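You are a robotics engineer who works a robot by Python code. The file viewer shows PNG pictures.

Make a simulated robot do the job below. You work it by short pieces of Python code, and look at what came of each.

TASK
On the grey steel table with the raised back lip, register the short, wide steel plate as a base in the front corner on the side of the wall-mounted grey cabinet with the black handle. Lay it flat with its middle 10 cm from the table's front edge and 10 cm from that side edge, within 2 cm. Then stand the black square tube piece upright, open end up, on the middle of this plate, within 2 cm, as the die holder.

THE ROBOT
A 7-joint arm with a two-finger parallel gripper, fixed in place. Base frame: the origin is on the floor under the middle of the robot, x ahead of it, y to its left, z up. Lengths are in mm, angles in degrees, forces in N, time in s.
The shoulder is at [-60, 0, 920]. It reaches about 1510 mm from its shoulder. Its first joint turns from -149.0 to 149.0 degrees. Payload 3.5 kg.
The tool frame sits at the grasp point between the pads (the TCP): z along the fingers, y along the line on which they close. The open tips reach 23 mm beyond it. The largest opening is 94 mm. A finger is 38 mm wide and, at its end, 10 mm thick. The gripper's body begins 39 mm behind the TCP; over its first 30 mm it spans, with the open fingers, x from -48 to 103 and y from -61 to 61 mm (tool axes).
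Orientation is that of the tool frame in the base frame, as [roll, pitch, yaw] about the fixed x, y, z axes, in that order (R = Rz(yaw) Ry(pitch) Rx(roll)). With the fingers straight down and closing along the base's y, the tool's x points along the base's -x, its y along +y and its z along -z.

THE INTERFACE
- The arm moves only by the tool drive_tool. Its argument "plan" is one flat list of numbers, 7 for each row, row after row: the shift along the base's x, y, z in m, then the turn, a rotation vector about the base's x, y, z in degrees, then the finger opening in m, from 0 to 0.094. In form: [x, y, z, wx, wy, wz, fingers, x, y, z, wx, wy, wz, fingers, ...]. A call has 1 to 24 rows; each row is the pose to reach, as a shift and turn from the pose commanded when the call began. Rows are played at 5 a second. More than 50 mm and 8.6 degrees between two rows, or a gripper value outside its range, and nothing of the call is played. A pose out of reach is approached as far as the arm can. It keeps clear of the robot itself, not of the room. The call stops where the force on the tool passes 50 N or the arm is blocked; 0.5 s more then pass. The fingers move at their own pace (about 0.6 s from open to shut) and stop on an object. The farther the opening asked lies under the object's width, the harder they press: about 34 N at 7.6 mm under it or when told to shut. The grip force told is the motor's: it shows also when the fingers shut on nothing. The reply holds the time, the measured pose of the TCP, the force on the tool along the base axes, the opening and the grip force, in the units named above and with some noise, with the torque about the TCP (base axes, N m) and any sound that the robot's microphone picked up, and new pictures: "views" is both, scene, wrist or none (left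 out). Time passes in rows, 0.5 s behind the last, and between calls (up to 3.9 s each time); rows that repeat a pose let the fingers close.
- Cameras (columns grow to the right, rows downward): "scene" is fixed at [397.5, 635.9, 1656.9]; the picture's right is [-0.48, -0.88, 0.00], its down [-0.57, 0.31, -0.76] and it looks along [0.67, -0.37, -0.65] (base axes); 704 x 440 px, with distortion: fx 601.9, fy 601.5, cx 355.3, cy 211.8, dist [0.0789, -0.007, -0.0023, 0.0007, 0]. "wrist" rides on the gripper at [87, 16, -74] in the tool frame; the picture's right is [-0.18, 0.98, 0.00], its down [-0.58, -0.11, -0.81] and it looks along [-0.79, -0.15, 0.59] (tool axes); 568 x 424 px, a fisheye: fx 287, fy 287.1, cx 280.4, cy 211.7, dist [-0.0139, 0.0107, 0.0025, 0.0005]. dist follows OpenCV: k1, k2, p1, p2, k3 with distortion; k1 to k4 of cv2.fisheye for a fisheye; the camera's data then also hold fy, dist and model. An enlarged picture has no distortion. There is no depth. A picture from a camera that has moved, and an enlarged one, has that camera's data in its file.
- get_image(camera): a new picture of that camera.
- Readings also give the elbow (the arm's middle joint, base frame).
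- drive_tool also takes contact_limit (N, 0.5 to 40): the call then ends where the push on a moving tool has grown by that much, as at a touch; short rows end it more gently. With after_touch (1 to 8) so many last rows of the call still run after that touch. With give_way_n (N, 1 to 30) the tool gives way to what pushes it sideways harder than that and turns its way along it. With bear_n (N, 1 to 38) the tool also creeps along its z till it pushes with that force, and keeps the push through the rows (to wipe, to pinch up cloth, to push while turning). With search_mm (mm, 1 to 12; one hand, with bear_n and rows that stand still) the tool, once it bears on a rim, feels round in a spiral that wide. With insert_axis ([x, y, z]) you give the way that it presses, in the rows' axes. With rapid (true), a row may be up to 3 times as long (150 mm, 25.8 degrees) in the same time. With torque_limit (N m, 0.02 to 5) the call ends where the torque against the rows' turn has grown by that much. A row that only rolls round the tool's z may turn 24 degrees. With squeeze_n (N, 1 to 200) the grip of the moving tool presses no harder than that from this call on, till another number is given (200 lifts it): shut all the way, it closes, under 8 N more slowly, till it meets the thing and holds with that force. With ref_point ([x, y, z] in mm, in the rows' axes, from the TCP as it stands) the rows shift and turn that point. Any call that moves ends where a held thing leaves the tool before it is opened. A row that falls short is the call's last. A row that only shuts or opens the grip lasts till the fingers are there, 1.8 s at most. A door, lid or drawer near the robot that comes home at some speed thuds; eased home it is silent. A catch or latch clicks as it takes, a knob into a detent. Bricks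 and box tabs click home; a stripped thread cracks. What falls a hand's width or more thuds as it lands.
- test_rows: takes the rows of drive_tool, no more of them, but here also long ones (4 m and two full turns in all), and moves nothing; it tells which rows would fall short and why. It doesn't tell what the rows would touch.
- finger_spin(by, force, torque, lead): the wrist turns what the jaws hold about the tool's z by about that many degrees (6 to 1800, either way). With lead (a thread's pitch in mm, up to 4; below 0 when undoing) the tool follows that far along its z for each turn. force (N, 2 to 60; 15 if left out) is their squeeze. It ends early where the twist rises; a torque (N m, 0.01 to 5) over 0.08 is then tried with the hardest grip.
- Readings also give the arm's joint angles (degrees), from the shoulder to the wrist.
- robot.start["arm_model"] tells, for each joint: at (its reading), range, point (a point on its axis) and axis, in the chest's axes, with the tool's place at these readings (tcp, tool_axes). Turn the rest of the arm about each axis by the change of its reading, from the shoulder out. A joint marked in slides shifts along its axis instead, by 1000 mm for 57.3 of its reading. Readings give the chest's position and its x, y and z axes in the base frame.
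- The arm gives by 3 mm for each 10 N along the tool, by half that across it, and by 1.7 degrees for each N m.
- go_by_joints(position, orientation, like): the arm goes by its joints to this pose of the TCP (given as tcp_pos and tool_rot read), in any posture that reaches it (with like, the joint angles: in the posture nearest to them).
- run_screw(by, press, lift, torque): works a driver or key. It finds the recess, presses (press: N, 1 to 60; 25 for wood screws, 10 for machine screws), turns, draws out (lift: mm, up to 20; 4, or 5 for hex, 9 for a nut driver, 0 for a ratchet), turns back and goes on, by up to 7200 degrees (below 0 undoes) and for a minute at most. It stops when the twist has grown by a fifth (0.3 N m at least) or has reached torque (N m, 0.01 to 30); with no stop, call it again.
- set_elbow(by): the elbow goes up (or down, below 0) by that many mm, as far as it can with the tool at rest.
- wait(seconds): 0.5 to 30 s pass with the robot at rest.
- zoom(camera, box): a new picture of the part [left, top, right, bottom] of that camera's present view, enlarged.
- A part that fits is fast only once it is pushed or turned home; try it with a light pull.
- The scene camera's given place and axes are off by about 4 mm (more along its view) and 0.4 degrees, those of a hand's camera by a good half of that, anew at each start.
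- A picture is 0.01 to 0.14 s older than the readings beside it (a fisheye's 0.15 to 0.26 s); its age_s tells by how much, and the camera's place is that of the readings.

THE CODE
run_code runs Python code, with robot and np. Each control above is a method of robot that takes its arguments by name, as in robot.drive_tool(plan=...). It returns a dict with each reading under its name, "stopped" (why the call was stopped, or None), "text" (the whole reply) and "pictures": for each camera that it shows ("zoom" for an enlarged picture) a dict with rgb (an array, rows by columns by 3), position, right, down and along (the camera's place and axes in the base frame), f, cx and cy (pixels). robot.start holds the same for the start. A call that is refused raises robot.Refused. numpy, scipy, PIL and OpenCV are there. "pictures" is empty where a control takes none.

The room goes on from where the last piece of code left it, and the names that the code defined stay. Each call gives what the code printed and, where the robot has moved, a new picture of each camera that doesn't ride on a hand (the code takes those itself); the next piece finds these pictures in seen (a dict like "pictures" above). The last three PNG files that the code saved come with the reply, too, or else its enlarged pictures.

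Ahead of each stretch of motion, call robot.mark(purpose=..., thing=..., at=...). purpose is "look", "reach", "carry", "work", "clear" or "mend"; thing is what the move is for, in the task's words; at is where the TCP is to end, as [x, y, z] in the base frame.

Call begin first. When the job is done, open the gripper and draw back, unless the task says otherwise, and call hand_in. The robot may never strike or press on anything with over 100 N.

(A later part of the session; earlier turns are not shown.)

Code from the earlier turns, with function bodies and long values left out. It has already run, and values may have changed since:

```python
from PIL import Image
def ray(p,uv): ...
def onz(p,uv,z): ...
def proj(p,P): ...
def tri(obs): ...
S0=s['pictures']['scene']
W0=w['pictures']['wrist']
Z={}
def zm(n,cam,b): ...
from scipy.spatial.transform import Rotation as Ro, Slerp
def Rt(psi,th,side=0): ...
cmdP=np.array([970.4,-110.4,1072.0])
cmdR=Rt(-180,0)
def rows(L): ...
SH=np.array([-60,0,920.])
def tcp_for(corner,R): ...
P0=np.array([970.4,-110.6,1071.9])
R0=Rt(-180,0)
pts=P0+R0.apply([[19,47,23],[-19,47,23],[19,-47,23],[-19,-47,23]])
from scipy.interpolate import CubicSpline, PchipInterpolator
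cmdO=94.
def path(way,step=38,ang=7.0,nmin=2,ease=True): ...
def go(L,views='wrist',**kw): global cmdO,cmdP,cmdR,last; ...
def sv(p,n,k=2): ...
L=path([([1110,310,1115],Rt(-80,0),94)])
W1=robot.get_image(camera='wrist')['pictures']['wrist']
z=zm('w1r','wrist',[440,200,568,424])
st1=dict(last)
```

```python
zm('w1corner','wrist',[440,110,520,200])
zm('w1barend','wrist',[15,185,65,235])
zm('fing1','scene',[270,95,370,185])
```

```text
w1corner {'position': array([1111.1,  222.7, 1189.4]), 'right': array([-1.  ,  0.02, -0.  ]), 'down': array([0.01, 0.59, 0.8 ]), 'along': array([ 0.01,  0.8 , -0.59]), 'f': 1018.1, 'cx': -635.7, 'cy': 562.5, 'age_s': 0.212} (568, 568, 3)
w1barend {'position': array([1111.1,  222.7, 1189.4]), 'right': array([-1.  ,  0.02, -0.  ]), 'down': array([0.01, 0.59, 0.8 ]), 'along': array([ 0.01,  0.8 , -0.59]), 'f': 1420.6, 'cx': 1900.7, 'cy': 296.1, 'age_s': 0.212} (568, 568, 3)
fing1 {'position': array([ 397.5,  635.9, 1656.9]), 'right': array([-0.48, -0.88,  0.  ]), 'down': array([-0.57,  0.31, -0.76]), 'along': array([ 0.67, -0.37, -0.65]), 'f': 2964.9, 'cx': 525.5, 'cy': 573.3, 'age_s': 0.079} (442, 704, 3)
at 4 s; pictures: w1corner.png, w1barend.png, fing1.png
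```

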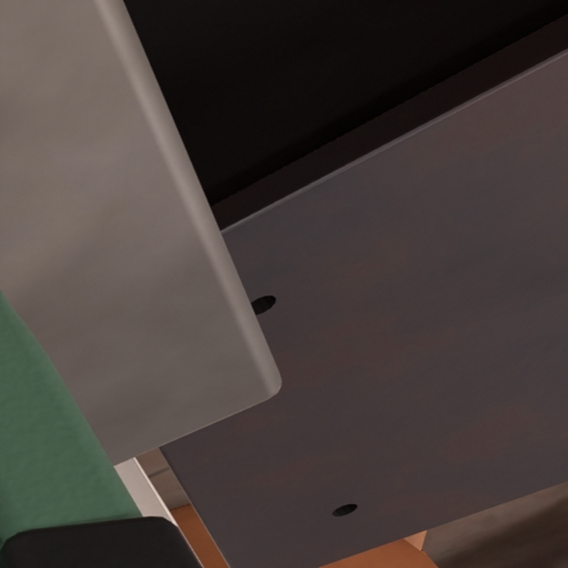

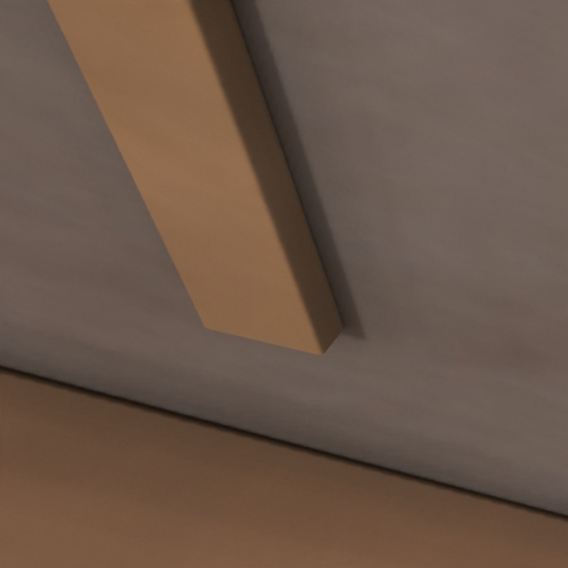

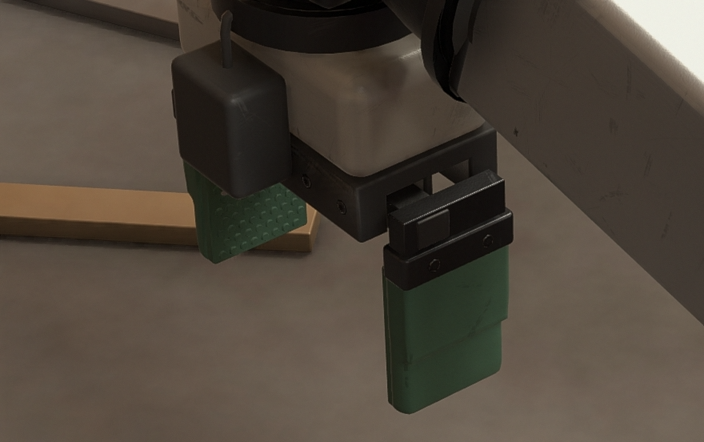

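```python
from scipy.optimize import least_squares
poses={0:(P0,R0),1:(np.array(st1['tcp_pos']),Ro.from_euler('xyz',st1['tool_rot'],degrees=True))}
def adj(p,d):
    q=dict(p);B=np.array([p['right'],p['down'],p['along']]).T
    B2=B@Ro.from_rotvec(np.radians(d[3:])).as_matrix()
    q['position']=np.array(p['position'])+B@d[:3];q['right'],q['down'],q['along']=B2.T;return q
# obs: (zoom name, cam, shot, point, uv)
OBS=[('wbar','w',0,'b1',(161,214)),('wbar','w',0,'b2',(384,281)),('wbar','w',0,'b3',(354,289)),
('sbar','s',0,'b1',(590,302)),('sbar','s',0,'b2',(28,269)),('sbar','s',0,'b3',(41,250)),('sbar','s',0,'b4',(595,281)),
('w1bar','w',1,'b1',(132,210)),('w1bar','w',1,'b4',(58,167)),('w1barend','w',1,'b2',(323,355)),('w1barend','w',1,'b3',(204,327)),
('plate','s',0,'p0',(149,342)),('plate','s',0,'p1',(287,371)),('plate','s',0,'p2',(499,86)),('plate','s',0,'p3',(372,62)),('plate','s',0,'q1',(291,392)),
('w1plate','w',1,'p1',(416,335)),('w1plate','w',1,'p0',(271,432)),('w1plate','w',1,'q1',(420,293))]
FO=[('fing','s',0,(1,-1),(420,325)),('fing','s',0,(-1,-1),(351,280)),('fing','s',0,(1,1),(243,394)),
('fing1','s',1,(-1,-1),(216,264)),('fing1','s',1,(1,-1),(307,223)),('fing1','s',1,(-1,1),(388,403)),
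('wf1','w',0,(1,-1),(347,86)),('wf1','w',0,(-1,-1),(474,277)),('wf2','w',0,(1,1),(107,126)),('wf2','w',0,(-1,1),(74,330)),
('w1plate','w',1,(-1,-1),(133,116)),('w1tube','w',1,(1,1),(320,342))]
def BA():
    global dS,dW,PT,dshot,FG
    names=sorted({o[3] for o in OBS});ns=len(poses)
    X0=[]
    for n in names:
        ob=[(Z[o[0]],o[4]) for o in OBS if o[3]==n]
        X0.append(tri(ob)[0] if len(ob)>1 else onz(*ob[0],965)[0])
    x0=np.r_[np.zeros(12+6*ns),19,47,23,np.ravel(X0)]
    def res(x):
        dS,dW=x[:6],x[6:12];ds=x[12:12+6*ns].reshape(-1,6);g=x[12+6*ns:15+6*ns];X=dict(zip(names,x[15+6*ns:].reshape(-1,3)))
        r=[dS/[3,3,6,.3,.3,.3],dW/[2,2,3,.2,.2,.2],(ds/[.6,.6,.6,.1,.1,.1]).ravel(),(g-[19,47.5,23])/[.7,.7,1]]
        cam=lambda o: adj(Z[o[0]],dS if o[1]=='s' else dW+ds[o[2]])
        for o in OBS: r.append((proj(cam(o),X[o[3]])[0]-o[4])/1.5)
        for o in FO:
            P,R=poses[o[2]];r.append((proj(cam(o),P+R.apply([o[3][0]*g[0],o[3][1]*g[1],g[2]]))[0]-o[4])/(3 if o[1]=='s' else Z[o[0]]['f']/250))
        for c in 'bp':
            zs=np.array([X[n][2] for n in names if n[0]==c]);r.append((zs-zs.mean())/0.2)
        return np.concatenate(r)
    f=least_squares(res,x0);x=f.x
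    dS,dW=x[:6],x[6:12];dshot=x[12:12+6*ns].reshape(-1,6);FG=x[12+6*ns:15+6*ns];PT=dict(zip(names,x[15+6*ns:].reshape(-1,3)))
    sd=np.sqrt(np.diag(np.linalg.inv(f.jac.T@f.jac)))[15+6*ns:].reshape(-1,3)
    print('cost',f.cost,'max',abs(f.fun).max(),'\n',dS,dW,FG,'\n',dshot)
    for n,s_ in zip(names,sd): print(n,PT[n],s_)
    P=np.array([PT['p%d'%i] for i in range(4)]);print(P.mean(0),[round(np.linalg.norm(P[i]-P[(i+1)%4]),1) for i in range(4)],np.degrees(np.arctan2(*(P[2]+P[3]-P[0]-P[1])[1::-1])))
BA()
print(onz(adj(S0,dS),[[446,58],[322,396],[198,26],[0,316],[0,191]],PT['q1'][2]))
```

```text
cost 11.396080111493907 max 2.184219561697249 
 [ 0.19  1.09  3.44 -0.35 -0.19  0.12] [-0.14  0.17 -0.08  0.21  0.09  0.12] [18.75 47.93 22.88] 
 [[-1.31 -0.09  0.01 -0.   -0.08 -0.01]
 [ 1.3   0.11 -0.02  0.05  0.1   0.04]]
b1 [1334.69  222.73  959.52] [1.55 0.87 1.69]
b2 [1563.44  551.09  959.55] [2.64 1.63 1.71]
b3 [1583.98  537.2   959.57] [2.76 1.62 1.71]
b4 [1355.2   209.07  959.55] [1.73 0.96 1.71]
p0 [1212.53  596.19  959.7 ] [1.   1.15 1.37]
p1 [1177.66  561.12  959.71] [0.88 1.02 1.36]
p2 [1283.6   455.51  959.7 ] [1.47 1.04 1.38]
p3 [1318.78  490.68  959.7 ] [1.56 1.13 1.38]
q1 [1177.95  561.48  949.71] [0.89 1.05 1.37]
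[1248.14  525.87  959.7 ] [np.float64(49.5), np.float64(149.6), np.float64(49.7), np.float64(149.7)] -44.85501102986782
[[1519.87 -240.13  949.71]
 [ 810.33  461.07  949.71]
 [2002.91  244.27  949.71]
 [1161.78  810.58  949.71]
 [1478.79  781.69  949.71]]
at 4 s; pictures: none, as the robot has not moved
```

```python
print(onz(adj(W0,dW),[[252,105],[220,150],[333,148]],0))
L=path([([1125,440,1105],Rt(-32,0),94)])
print(len(L),robot.test_rows(plan=rows(L))['text'])
r=go(L);poses[2]=(np.array(r['tcp_pos']),Ro.from_euler('xyz',r['tool_rot'],degrees=True))
W2=robot.get_image(camera='wrist')['pictures']['wrist'];sv(W2,'w.png')
z=zm('w2wide','wrist',[0,0,568,424]);Image.fromarray(z['rgb'][::-1,::-1]).resize((1000,1000)).save('w2wide.png')
z=zm('w2l','wrist',[0,200,130,424]);Image.fromarray(z['rgb'][::-1,::-1]).save('w2l.png')
```

```text
[[1566.92 -350.19    0.  ]
 [1803.63 -587.63    0.  ]
 [1902.31    3.55    0.  ]]
9 every row is in reach
clock: 6.7
tcp_pos: [1124.9, 440.5, 1105.3]
tool_rot: [179.9, -0.1, -31.8]
wrist_force: [0.4, -0.4, 0.1]
ft_torque: [0.0, 0.0, -0.02]
opening: 94.0
grip_force: 0.1
joint angles: [-20.4, 105.9, 21.1, 23.3, -0.1, -105.9, -127.8]
elbow: [1037.0, 406.0, 1249.2]
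joints allow a turn about the tool's z of: [300.0, -40.0]
chest position: [-59.8, 0.6, 918.6]
chest axes: [[1.0, 0.0, 0.0], [0.0, 1.0, -0.0009], [0.0, 0.0009, 1.0]]
w2wide {'position': array([1191.8,  382.5, 1179.1]), 'right': array([-0.67, -0.74,  0.  ]), 'down': array([-0.44,  0.4 ,  0.81]), 'along': array([-0.6 ,  0.54, -0.59]), 'f': 132.4, 'cx': 283.8, 'cy': 283.8, 'age_s': 0.24} (568, 568, 3)
w2l {'position': array([1191.8,  382.5, 1179.1]), 'right': array([-0.67, -0.74,  0.  ]), 'down': array([-0.44,  0.4 ,  0.81]), 'along': array([-0.6 ,  0.54, -0.59]), 'f': 257.5, 'cx': 551.9, 'cy': 15.7, 'age_s': 0.24} (568, 568, 3)
at 7 s; pictures: scene, w.png, w2wide.png, w2l.png
```

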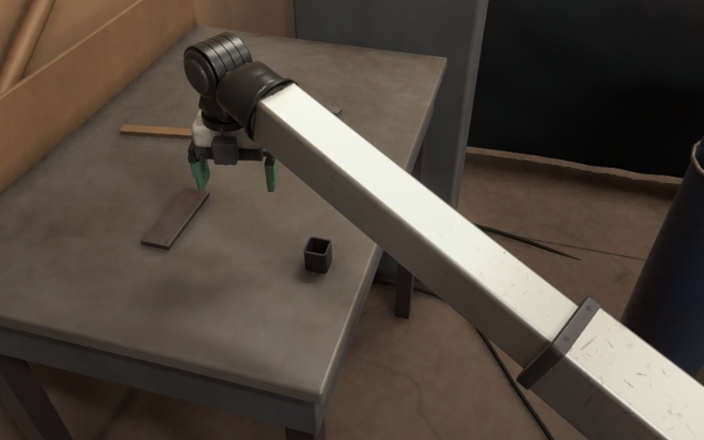

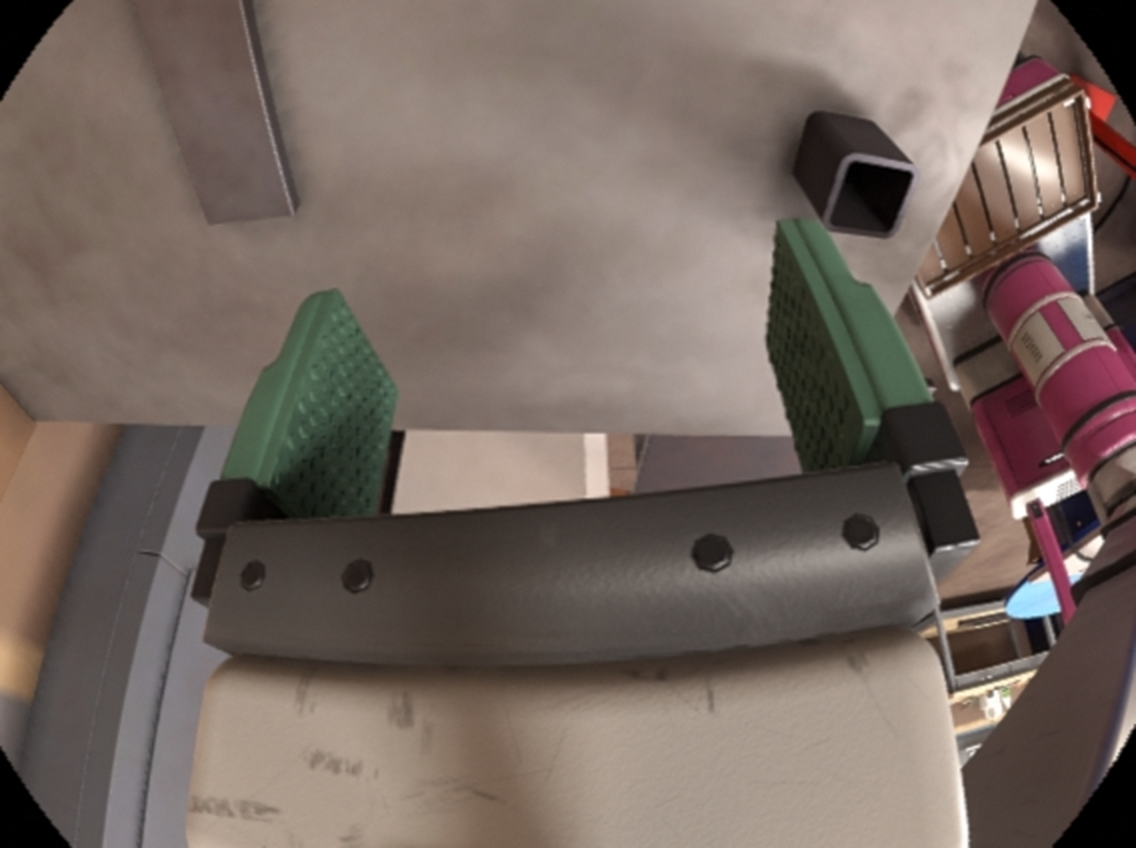

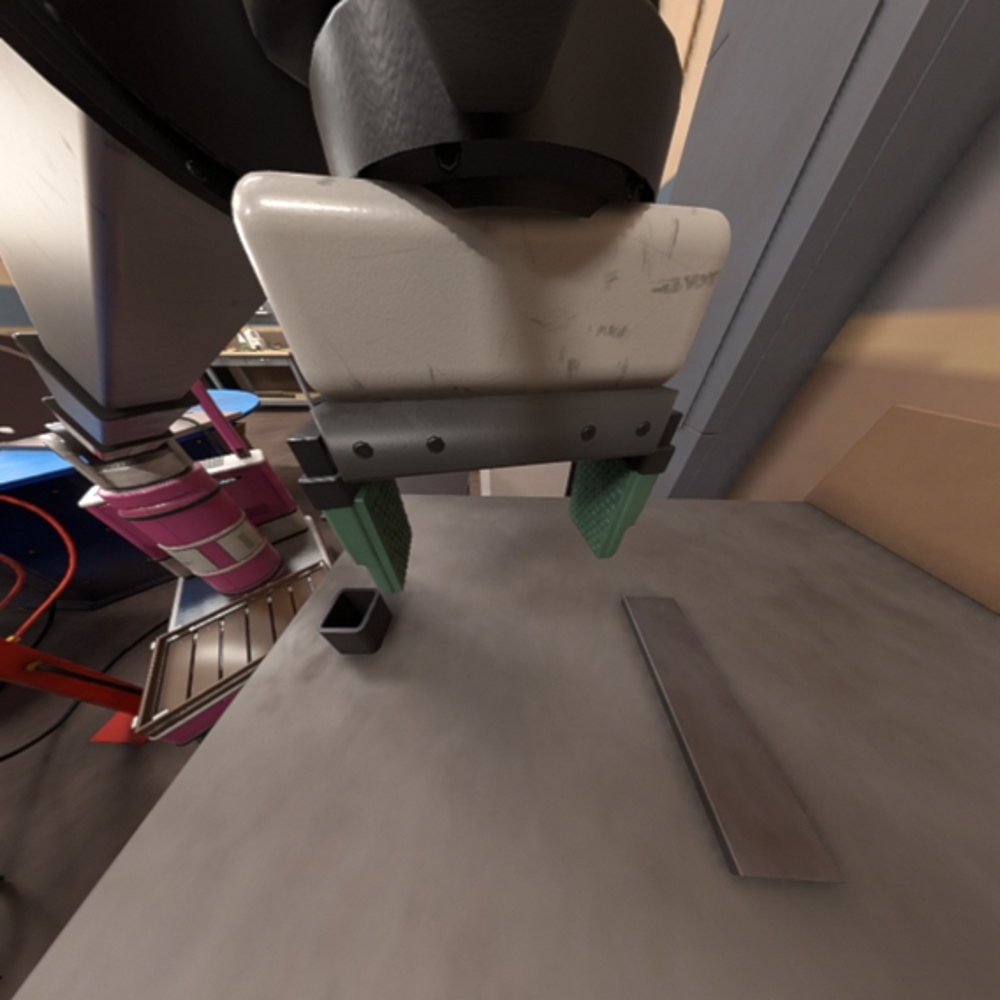

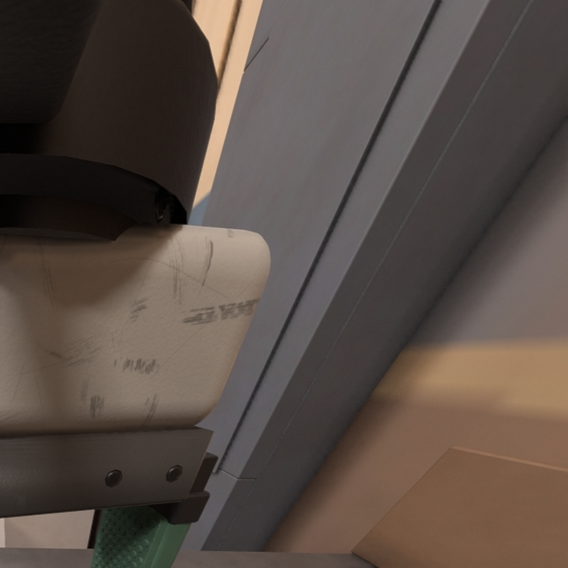

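```python
z=zm('w2cab','wrist',[0,205,130,330]);Image.fromarray(z['rgb'][::-1,::-1]).save('w2cab.png')
zm('w2plate','wrist',[60,0,170,125])
zm('w2tube','wrist',[388,45,468,125])
print(ray(Z['w2l'],[[567-255,567-55],[567-268,567-550],[567-200,567-550],[567-210,567-200]]))
```

```text
w2cab {'position': array([1191.8,  382.5, 1179.1]), 'right': array([-0.67, -0.74,  0.  ]), 'down': array([-0.44,  0.4 ,  0.81]), 'along': array([-0.6 ,  0.54, -0.59]), 'f': 537.5, 'cx': 879.7, 'cy': 107.9, 'age_s': 0.24} (568, 568, 3)
w2plate {'position': array([1191.8,  382.5, 1179.1]), 'right': array([-0.67, -0.74,  0.  ]), 'down': array([-0.44,  0.4 ,  0.81]), 'along': array([-0.6 ,  0.54, -0.59]), 'f': 622.6, 'cx': 817.1, 'cy': 773.2, 'age_s': 0.24} (568, 568, 3)
w2tube {'position': array([1191.8,  382.5, 1179.1]), 'right': array([-0.67, -0.74,  0.  ]), 'down': array([-0.44,  0.4 ,  0.81]), 'along': array([-0.6 ,  0.54, -0.59]), 'f': 1157.5, 'cx': -472.5, 'cy': 936.0, 'age_s': 0.24} (568, 568, 3)
[[-0.34  0.85  0.41]
 [ 0.05  0.91 -0.42]
 [-0.09  0.87 -0.48]
 [-0.37  0.89  0.27]]
at 7 s; pictures: w2cab.png, w2plate.png, w2tube.png
```

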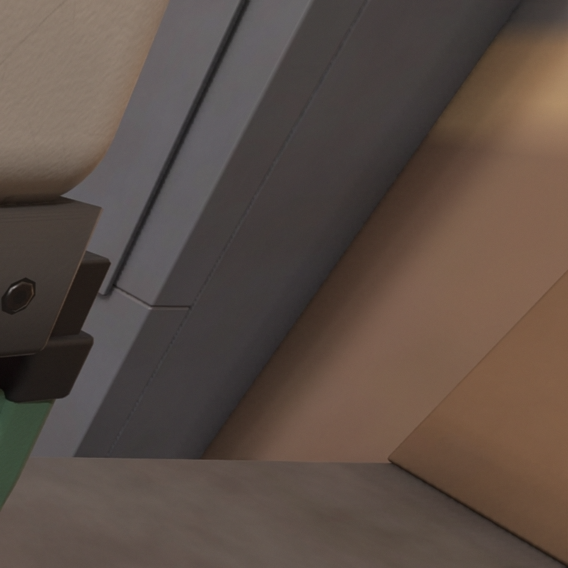

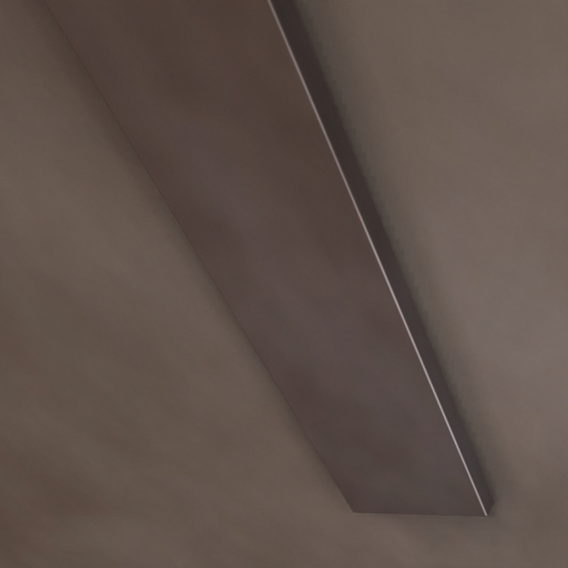

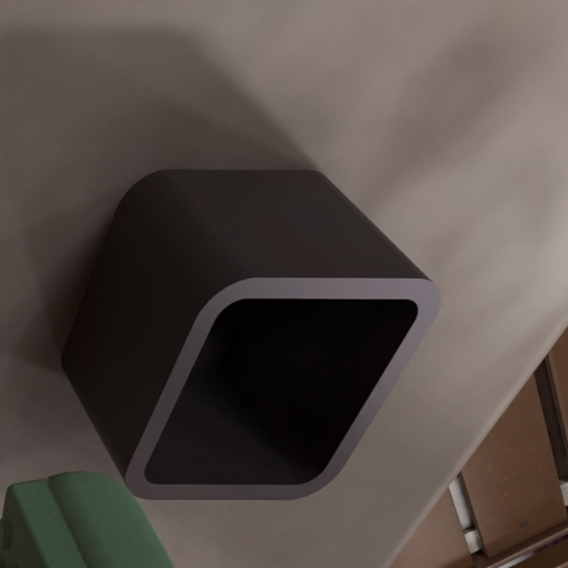

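```python
OBS+=[('w2plate','w',2,'p1',(486,516)),('w2plate','w',2,'p0',(353,512)),('w2plate','w',2,'q1',(495,501))]
k=568/1000
OBS+=[('w2wide','w',2,'p2',(567.5-740*k,567.5-876.5*k)),('w2wide','w',2,'p3',(567.5-847*k,567.5-883*k))]
BA()
zt=PT['q1'][2]
cS=lambda p: adj(p,dS)
cW=lambda p,i=None: adj(p,dW+(dshot[i] if i is not None else 0))
print('tube top',tri([(cS(Z['tube']),(335,153.5)),(cW(Z['w2tube'],2),(279,397))]))
print(onz(cW(Z['w2tube'],2),[[220,278],[458,279],[316,499],[117,499]],zt+50))
print(onz(cS(Z['tube']),[[224,200],[396,231],[444,110],[278,81]],zt+50))
print('front edge',onz(cW(Z['w1corner'],1),[[123,0],[282,380]],zt-3),onz(cW(Z['w2tube'],2),[[567,328],[388,567]],zt-3),onz(cS(Z['corner']),[[343,213]],zt-2))
print('side edge',onz(cW(W2,2),[[18,210],[100,212.5],[250,216],[390,218]],zt-2),onz(cW(Z['w1corner'],1),[[116,465],[270,399]],zt-2))
print('corner',onz(cS(Z['nc']),[[358,272]],zt))
```

```text
cost 14.121212417516062 max 2.5212606098808354 
 [ 1.18  1.    1.82 -0.36 -0.26  0.13] [ 0.13 -0.1  -0.05  0.15  0.09  0.14] [18.78 47.93 22.86] 
 [[-1.51  0.03 -0.    0.   -0.09 -0.03]
 [ 1.1   0.25 -0.08  0.02  0.08  0.01]
 [ 0.42 -0.29  0.08  0.01  0.03  0.06]]
b1 [1335.06  223.02  959.42] [1.47 0.84 1.62]
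b2 [1564.79  552.19  959.46] [2.39 1.53 1.64]
b3 [1585.38  538.26  959.47] [2.5  1.53 1.64]
b4 [1355.51  209.34  959.45] [1.65 0.92 1.64]
p0 [1212.74  597.13  959.8 ] [0.86 1.03 1.31]
p1 [1177.92  562.    959.78] [0.76 0.92 1.3 ]
p2 [1284.15  456.25  959.79] [1.09 0.9  1.32]
p3 [1319.23  491.66  959.81] [1.2  0.99 1.32]
q1 [1178.1   562.22  949.75] [0.77 0.94 1.31]
[1248.51  526.76  959.79] [np.float64(49.5), np.float64(149.9), np.float64(49.8), np.float64(149.9)] -44.799119610912825
tube top (array([1029.63,  357.56,  990.08]), [0.6, 0.6])
[[1063.4   359.45  999.75]
 [1039.42  333.51  999.75]
 [1013.5   358.76  999.75]
 [1036.83  384.16  999.75]]
[[1019.14  388.77  999.75]
 [ 993.36  361.33  999.75]
 [1021.05  335.85  999.75]
 [1046.63  363.06  999.75]]
front edge [[936.21 335.97 946.75]
 [815.44 456.11 946.75]] [[968.87 305.01 946.75]
 [929.31 344.13 946.75]] [[1520.29 -244.61  947.75]]
side edge [[1300.55  951.33  947.75]
 [1151.    800.8   947.75]
 [ 981.42  629.22  947.75]
 [ 838.65  483.26  947.75]] [[846.69 495.3  947.75]
 [814.6  463.62 947.75]]
corner [[813.31 460.29 949.75]]
at 7 s; pictures: none, as the robot has not moved
```

```python
U=np.array([np.cos(np.radians(-44.8)),np.sin(np.radians(-44.8)),0]);V=np.array([-U[1],U[0],0])
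Rg=Rt(-33,50);Pg=tcp_for([1248.5,526.8,951.0],Rg)
Ppre=Pg-22*U+[0,0,22]
for P in (Pg,Ppre): print(P,np.linalg.norm(P-Rg.apply([0,0,172])-SH))
L=path([(Ppre,Rg,80)],ang=6.5)
t=robot.test_rows(plan=rows(L+[(Pg,Rg,80)]))['text'];print(len(L),t)
if 'every row' in t:
    robot.mark(purpose='reach',thing='short, wide steel plate',at=[float(v) for v in Pg])
    r=go(L);poses[3]=(np.array(r['tcp_pos']),Ro.from_euler('xyz',r['tool_rot'],degrees=True))
    W3=robot.get_image(camera='wrist')['pictures']['wrist'];sv(W3,'w.png')
    print(proj(cW(W3),[PT['p%d'%i] for i in range(4)]))
    zm('s3','scene',[60,110,280,290])
```

```text
[1243.97  529.74  980.34] 1347.3566031706894
[1228.36  545.25 1002.34] 1343.5941083793984
9 every row is in reach
clock: 8.9
tcp_pos: [1228.7, 543.7, 1003.0]
tool_rot: [-179.8, -49.9, -33.1]
wrist_force: [0.9, 0.4, 0.3]
ft_torque: [-0.01, 0.01, 0.0]
opening: 80.9
grip_force: 0.1
joint angles: [-27.5, 98.3, 22.6, 23.4, -43.8, -73.7, -116.1]
elbow: [1027.2, 567.7, 1101.6]
joints allow a turn about the tool's z of: [280.0, -50.0]
chest position: [-59.8, 0.9, 918.6]
chest axes: [[1.0, 0.0, -0.0001], [0.0, 1.0, -0.0012], [0.0001, 0.0012, 1.0]]
[[238.94 273.52]
 [324.62 283.83]
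 [343.18  29.02]
 [260.97  27.1 ]]
s3 {'position': array([ 397.5,  635.9, 1656.9]), 'right': array([-0.48, -0.88,  0.  ]), 'down': array([-0.57,  0.31, -0.76]), 'along': array([ 0.67, -0.37, -0.65]), 'f': 1480.4, 'cx': 801.2, 'cy': 249.3, 'age_s': 0.068} (442, 704, 3)
at 9 s; pictures: scene, w.png, s3.png
```

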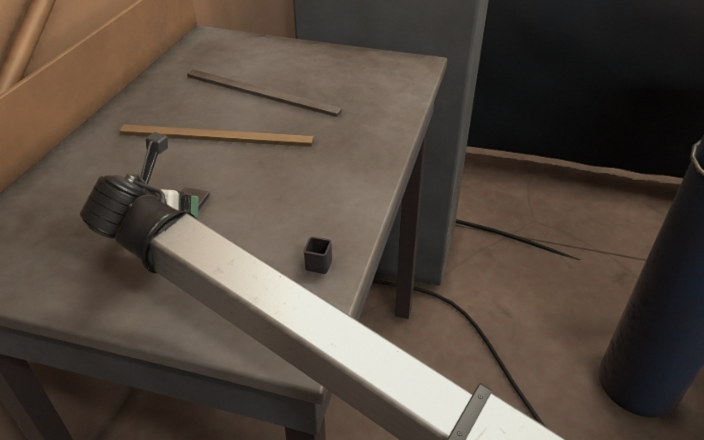

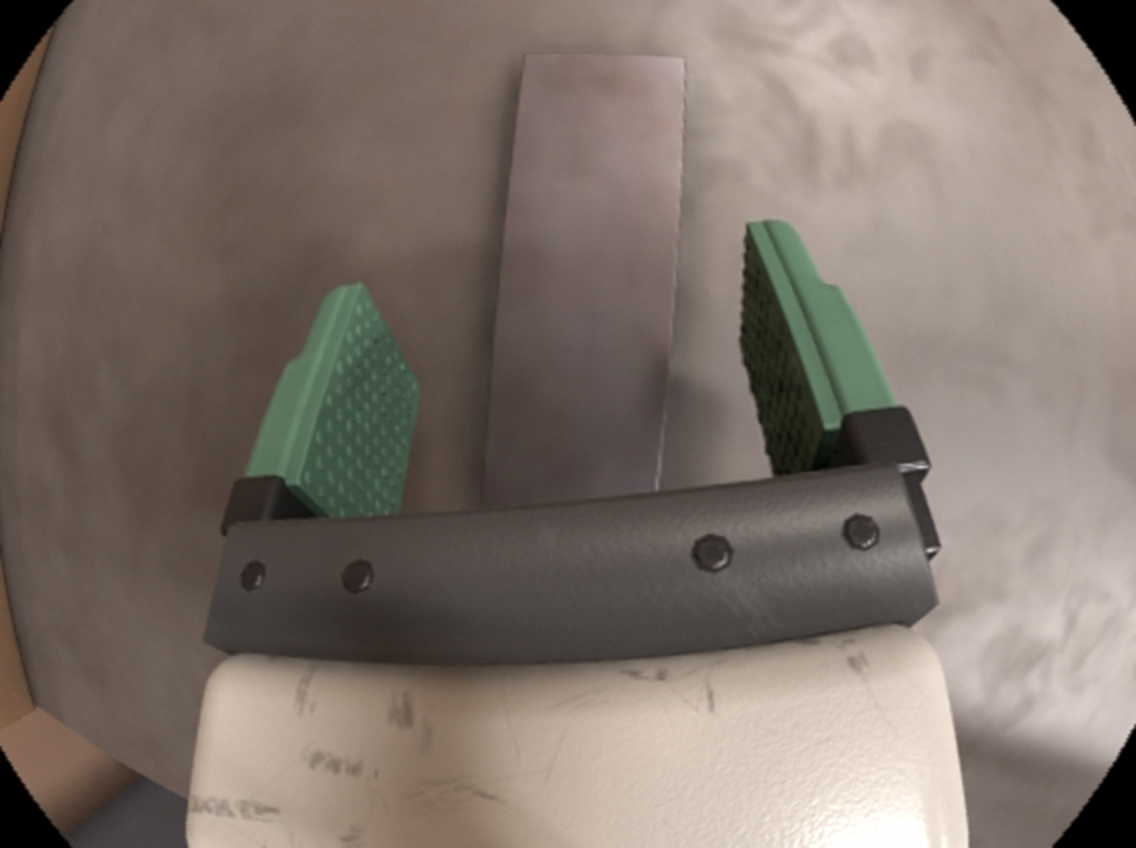

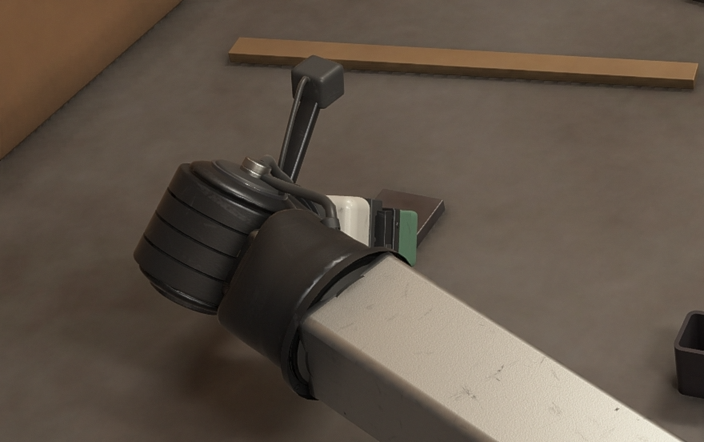

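```python
z=zm('w3plate','wrist',[245,10,360,125])
print(proj(cW(z),[PT['p2'],PT['p3']]))
```

```text
w3plate {'position': array([1219.4,  531.2, 1114.2]), 'right': array([-0.63, -0.76, -0.14]), 'down': array([-0.77,  0.63,  0.07]), 'along': array([ 0.03,  0.16, -0.99]), 'f': 999.3, 'cx': 185.1, 'cy': 880.2, 'age_s': 0.234} (568, 568, 3)
[[445.39 123.09]
 [105.73 126.31]]
at 9 s; pictures: w3plate.png
```

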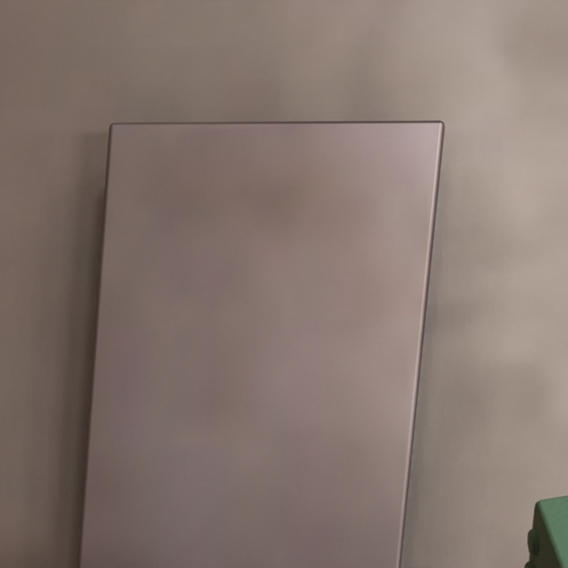

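```python
L=[(Pg-15*U+[0,0,17],Rg,78),(Pg-6*U+[0,0,10],Rg,75),(Pg+[0,0,3],Rg,72)]
for dz in np.arange(2,-5.1,-1.0): L.append((Pg+[0,0,dz],Rg,72))
L.append((L[-1][0]+[0,0,1.0],Rg,72))
r=go(L,contact_limit=4,after_touch=1)
R=Ro.from_euler('xyz',r['tool_rot'],degrees=True);print('corners',np.array(r['tcp_pos'])+R.apply([[-19,40,23],[-19,-40,23]]))
sv(r['pictures']['wrist'],'w.png')
```

```text
clock: 12.8
tcp_pos: [1244.2, 530.1, 980.3]
tool_rot: [179.8, -50.0, -32.8]
wrist_force: [0.4, -0.1, 0.5]
ft_torque: [0.02, 0.0, 0.03]
opening: 71.7
grip_force: 0.0
joint angles: [-26.7, 97.3, 22.9, 23.4, -43.9, -72.5, -116.1]
elbow: [1042.3, 554.6, 1079.7]
joints allow a turn about the tool's z of: [280.0, -50.0]
a touch in row 11; it went on from row 12
chest position: [-59.7, 0.9, 918.6]
chest axes: [[1.0, 0.0, -0.0001], [0.0, 1.0, -0.0012], [0.0001, 0.0012, 1.0]]
corners [[1226.94  493.54  951.05]
 [1270.46  560.67  950.87]]
at 13 s; pictures: scene, w.png
```

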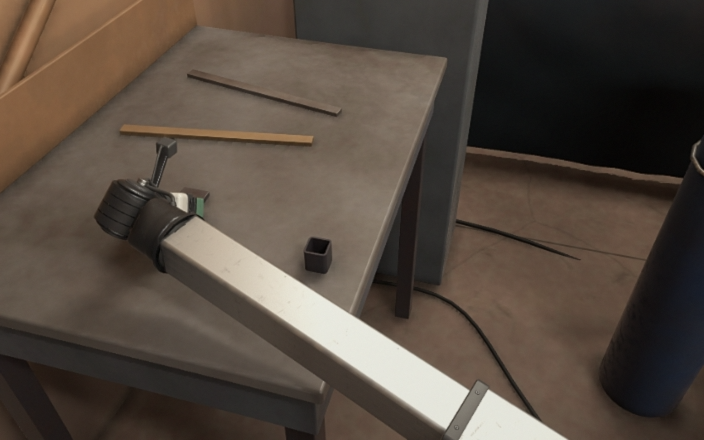

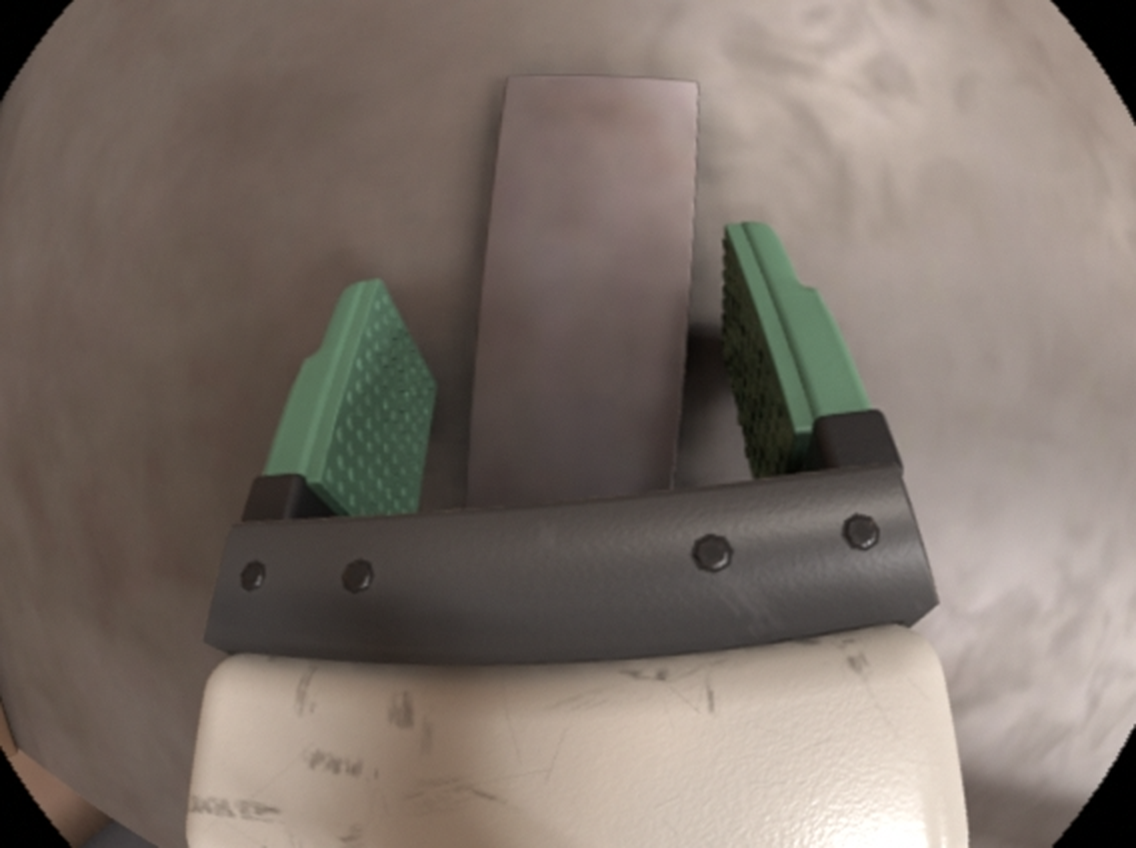

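```python
print(last['stopped'])
cmdP=np.array([1244.1,529.9,980.3]);cmdR=Rg
r=go([(cmdP,Rg,0)],views='none')
W4=robot.get_image(camera='wrist')['pictures']['wrist'];sv(W4,'w.png')
```

```text
None
clock: 14.1
tcp_pos: [1244.6, 529.6, 980.8]
tool_rot: [179.8, -50.2, -33.0]
wrist_force: [1.4, -0.7, 0.3]
mean force: [1.0, -0.53, 0.27]
ft_torque: [0.08, 0.05, 0.02]
opening: 49.4
grip_force: 34.6
joint angles: [-26.7, 97.4, 22.9, 23.4, -44.0, -72.4, -116.1]
elbow: [1045.0, 553.0, 1081.9]
joints allow a turn about the tool's z of: [280.0, -50.0]
chest position: [-59.7, 0.9, 918.6]
chest axes: [[1.0, 0.0, -0.0001], [0.0, 1.0, -0.0012], [0.0001, 0.0012, 1.0]]
at 14 s; pictures: scene, w.png
```

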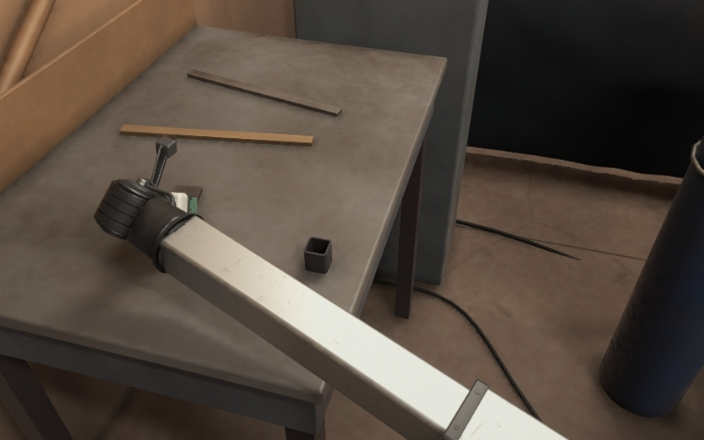

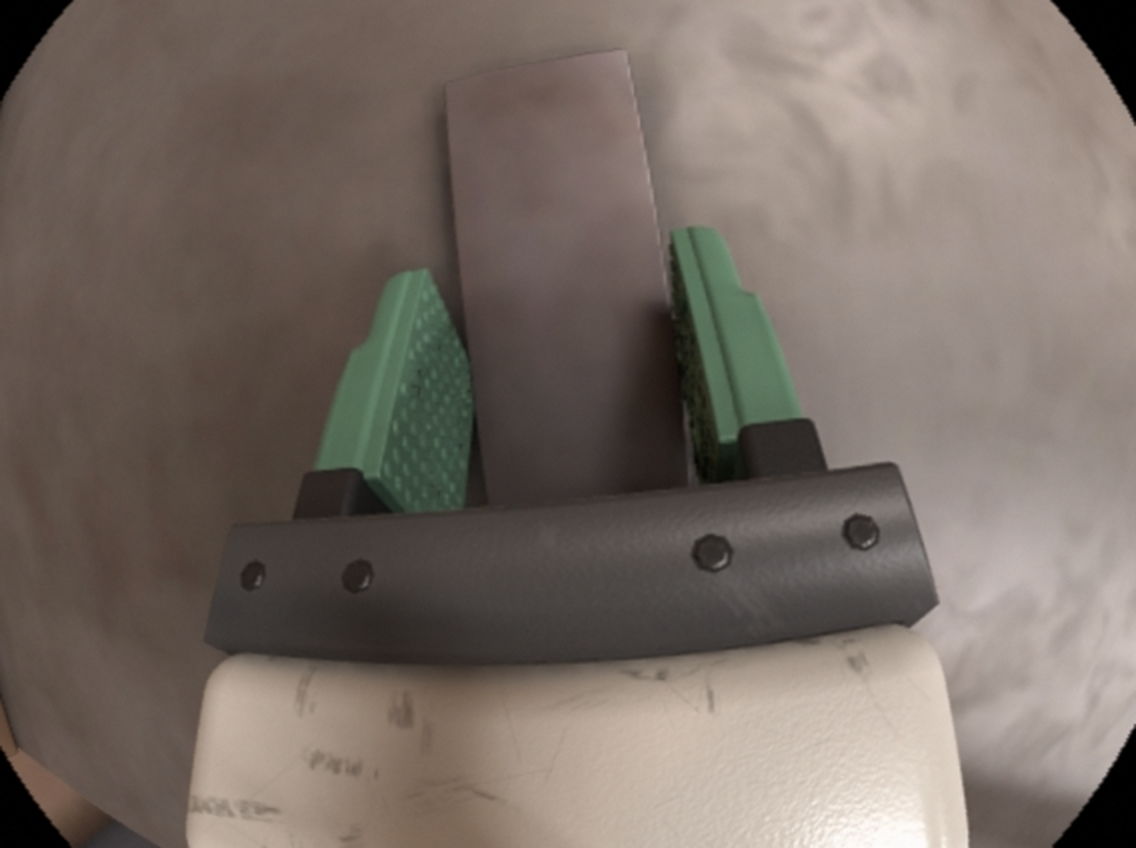

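```python
e=onz(cW(W4),[[222.5,41.5],[313.5,24.5],[243,240],[343,230]],960);print(e)
ax=(e[0]+e[1]-e[2]-e[3]);ax/=np.linalg.norm(ax);pc=(e[0]+e[1])/2-75*ax;print(pc,np.degrees(np.arctan2(ax[1],ax[0])))
Rm=Ro.from_euler('xyz',last['tool_rot'],degrees=True);off=Rm.inv().apply(pc-np.array(last['tcp_pos']));print(off)
CORN=np.array([811.5,460.5,0]);TGT=CORN+100*U+100*V
Rp=Rt(-44.8,50);Pp=TGT+[0,0,960]-Rp.apply(off);print(TGT,Pp)
def uv(u,v,h,R): return CORN+u*U+v*V+[0,0,960+h]-R.apply(off)
print((pc-CORN)@U,(pc-CORN)@V)
L0=[(cmdP-1*V+[0,0,3],Rg,0),(cmdP-4*V-3*U+[0,0,10],Rg,0)]
sP=cmdP.copy();cmdP=L0[-1][0]
L=L0+path([(uv(245,330,24,Rt(-34,50)),Rt(-34,50),0),(uv(130,200,26,Rt(-42,50)),Rt(-42,50),0),(uv(101,115,18,Rp),Rp,0),(uv(100,100,7,Rp),Rp,0)],step=26)
cmdP=sP
t=robot.test_rows(plan=rows(L))['text'];print(len(L),t)
if 'every row' in t and np.linalg.norm(pc[:2]-[1248.5,526.8])<5:
    robot.mark(purpose='carry',thing='short, wide steel plate',at=[float(v) for v in Pp])
    r=go(L)
    W5=robot.get_image(camera='wrist')['pictures']['wrist'];sv(W5,'w.png')
```

```text
[[1329.06  502.41  960.  ]
 [1302.56  461.44  960.  ]
 [1240.58  559.78  960.  ]
 [1214.35  519.66  960.  ]]
[1253.05  522.98  960.  ] -33.19506743644273
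[-9.14  0.87 21.53]
[952.92 460.99   0.  ] [946.   469.09 980.84]
269.28095708897774 355.46665627354105
16 every row is in reach
at 14 s; pictures: scene
```

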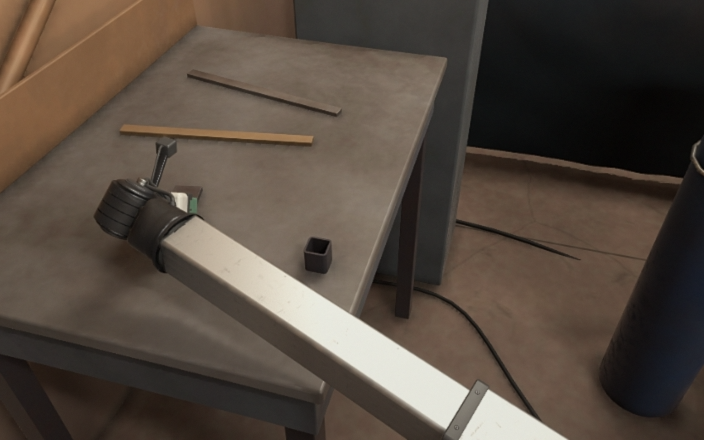

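```python
robot.mark(purpose='carry',thing='short, wide steel plate',at=[float(v) for v in Pp])
r=go(L)
W5=robot.get_image(camera='wrist')['pictures']['wrist'];sv(W5,'w.png')
```

```text
clock: 18.1
tcp_pos: [944.7, 469.3, 988.0]
tool_rot: [179.7, -49.8, -44.5]
wrist_force: [0.6, 0.2, -5.7]
ft_torque: [0.05, 0.04, 0.01]
opening: 49.4
grip_force: 33.7
joint angles: [-31.6, 99.6, 15.4, 15.8, -48.1, -86.0, -106.4]
elbow: [768.1, 510.8, 1085.7]
joints allow a turn about the tool's z of: [270.0, -60.0]
chest position: [-59.8, 0.9, 918.6]
chest axes: [[1.0, 0.0, 0.0], [0.0, 1.0, -0.0012], [0.0, 0.0012, 1.0]]
at 18 s; pictures: scene, w.png
```

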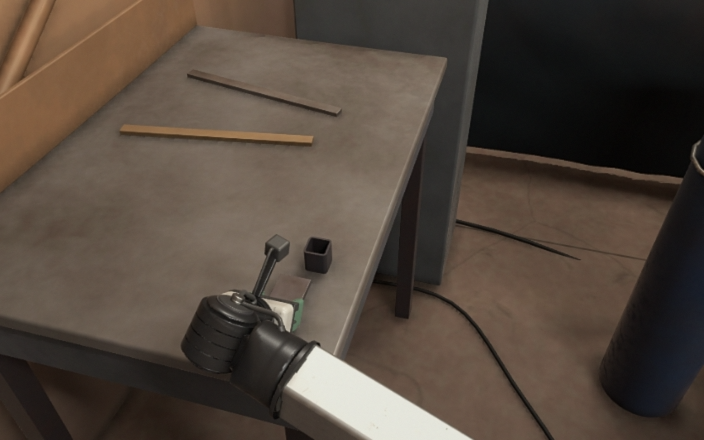

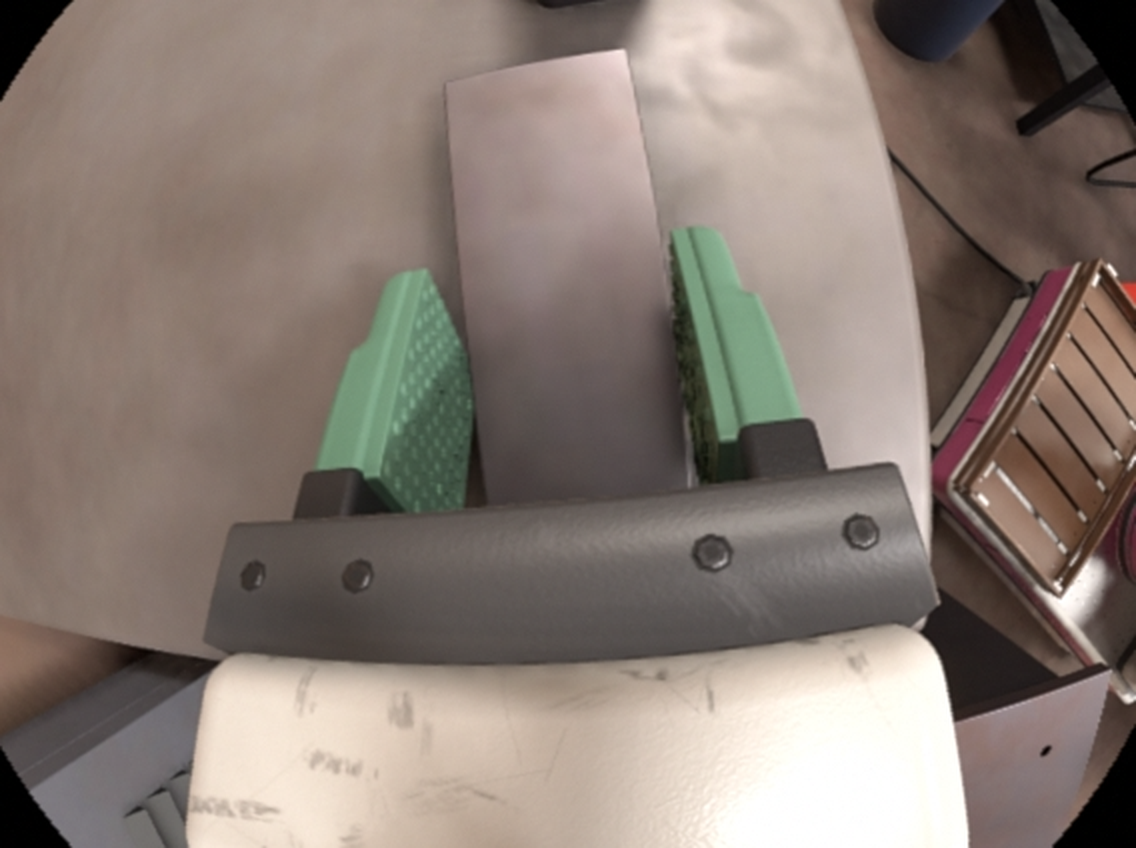

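```python
e=onz(cW(W5),[[421,0],[449,100],[463,200],[466,270],[0,308],[60,321],[108,330]],947);print(np.c_[(e-CORN)@U,(e-CORN)@V])
zm('w5cab','wrist',[0,300,130,424]);zm('w5wide','wrist',[0,150,568,424])
```

```text
[[205.88   0.75]
 [133.57   1.86]
 [ 74.69   2.13]
 [ 32.71   1.16]
 [  1.96 456.25]
 [  3.12 319.28]
 [  2.39 254.  ]]
w5cab {'position': array([ 934.6,  459.4, 1101.4]), 'right': array([-0.77, -0.62, -0.14]), 'down': array([-0.63,  0.77,  0.07]), 'along': array([ 0.06,  0.14, -0.99]), 'f': 317.2, 'cx': 679.9, 'cy': -112.3, 'age_s': 0.239} (568, 568, 3)
w5wide {'position': array([ 934.6,  459.4, 1101.4]), 'right': array([-0.77, -0.62, -0.14]), 'down': array([-0.63,  0.77,  0.07]), 'along': array([ 0.06,  0.14, -0.99]), 'f': 132.4, 'cx': 283.8, 'cy': 283.8, 'age_s': 0.239} (568, 568, 3)
at 18 s; pictures: w5cab.png, w5wide.png
```

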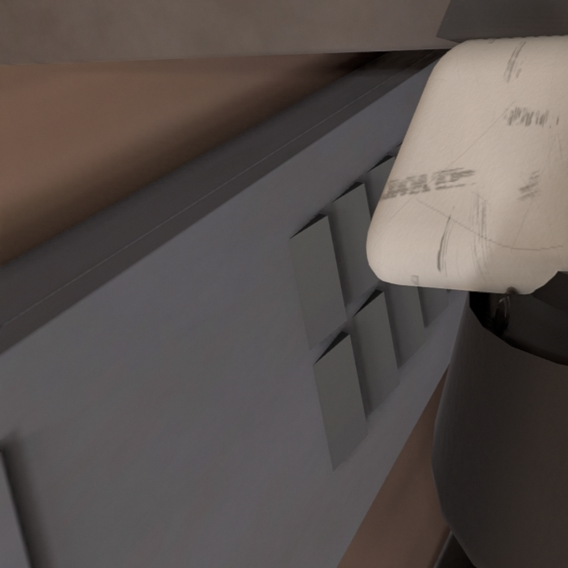

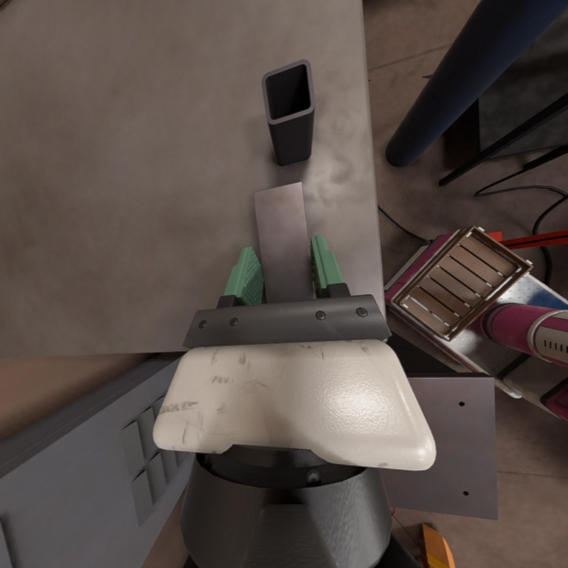

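```python
Pp2=Pp+1.0*U+1.0*V;Pp2[2]=980.2
L=[(Pp2+[0,0,4],Rp,0),(Pp2+[0,0,1.6],Rp,0),(Pp2,Rp,0)]
r=go(L,views='none')
```

```text
clock: 19.0
tcp_pos: [946.8, 468.0, 980.1]
tool_rot: [179.7, -49.9, -44.4]
wrist_force: [0.8, -0.8, -5.8]
ft_torque: [0.04, 0.04, -0.01]
opening: 49.4
grip_force: 33.4
joint angles: [-31.5, 99.2, 15.4, 15.9, -48.1, -85.6, -106.1]
elbow: [769.3, 509.8, 1076.3]
joints allow a turn about the tool's z of: [270.0, -60.0]
chest position: [-59.8, 0.9, 918.6]
chest axes: [[1.0, 0.0, 0.0], [0.0, 1.0, -0.0012], [0.0, 0.0012, 1.0]]
at 19 s; pictures: scene
```

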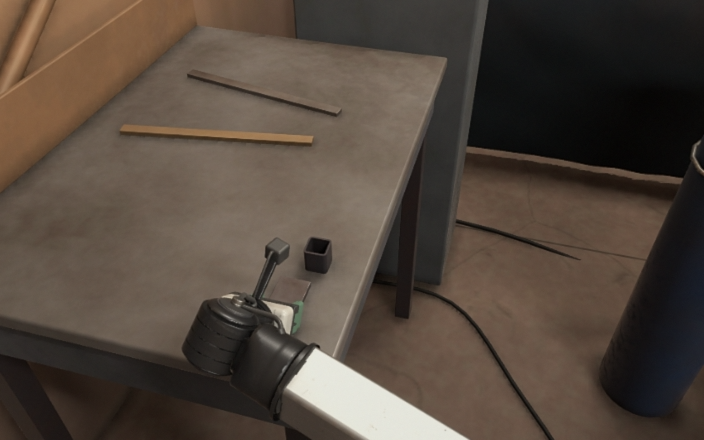

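```python
L=[(Pp2-[0,0,d],Rp,0) for d in (0.7,1.4,2.1,2.8,3.5,4.2)]
r=go(L,views='none',contact_limit=4);print(r['stopped'])
```

```text
clock: 20.1
tcp_pos: [946.7, 469.1, 981.7]
tool_rot: [179.8, -50.0, -44.5]
wrist_force: [-1.2, 0.3, -4.9]
ft_torque: [0.03, -0.04, 0.02]
opening: 49.4
grip_force: 33.6
joint angles: [-31.5, 99.1, 15.4, 15.8, -48.3, -85.5, -106.0]
elbow: [765.6, 510.4, 1077.9]
joints allow a turn about the tool's z of: [270.0, -60.0]
chest position: [-59.8, 0.9, 918.6]
chest axes: [[1.0, 0.0, 0.0], [0.0, 1.0, -0.0012], [0.0, 0.0012, 1.0]]
stopped in row 3: the force on the tool changed by as much as was asked; the commanded pose now lies on the row's line, as far along as the tool got
stopped in row 3: the force on the tool changed by as much as was asked; the commanded pose now lies on the row's line, as far along as the tool got
at 20 s; pictures: scene
```

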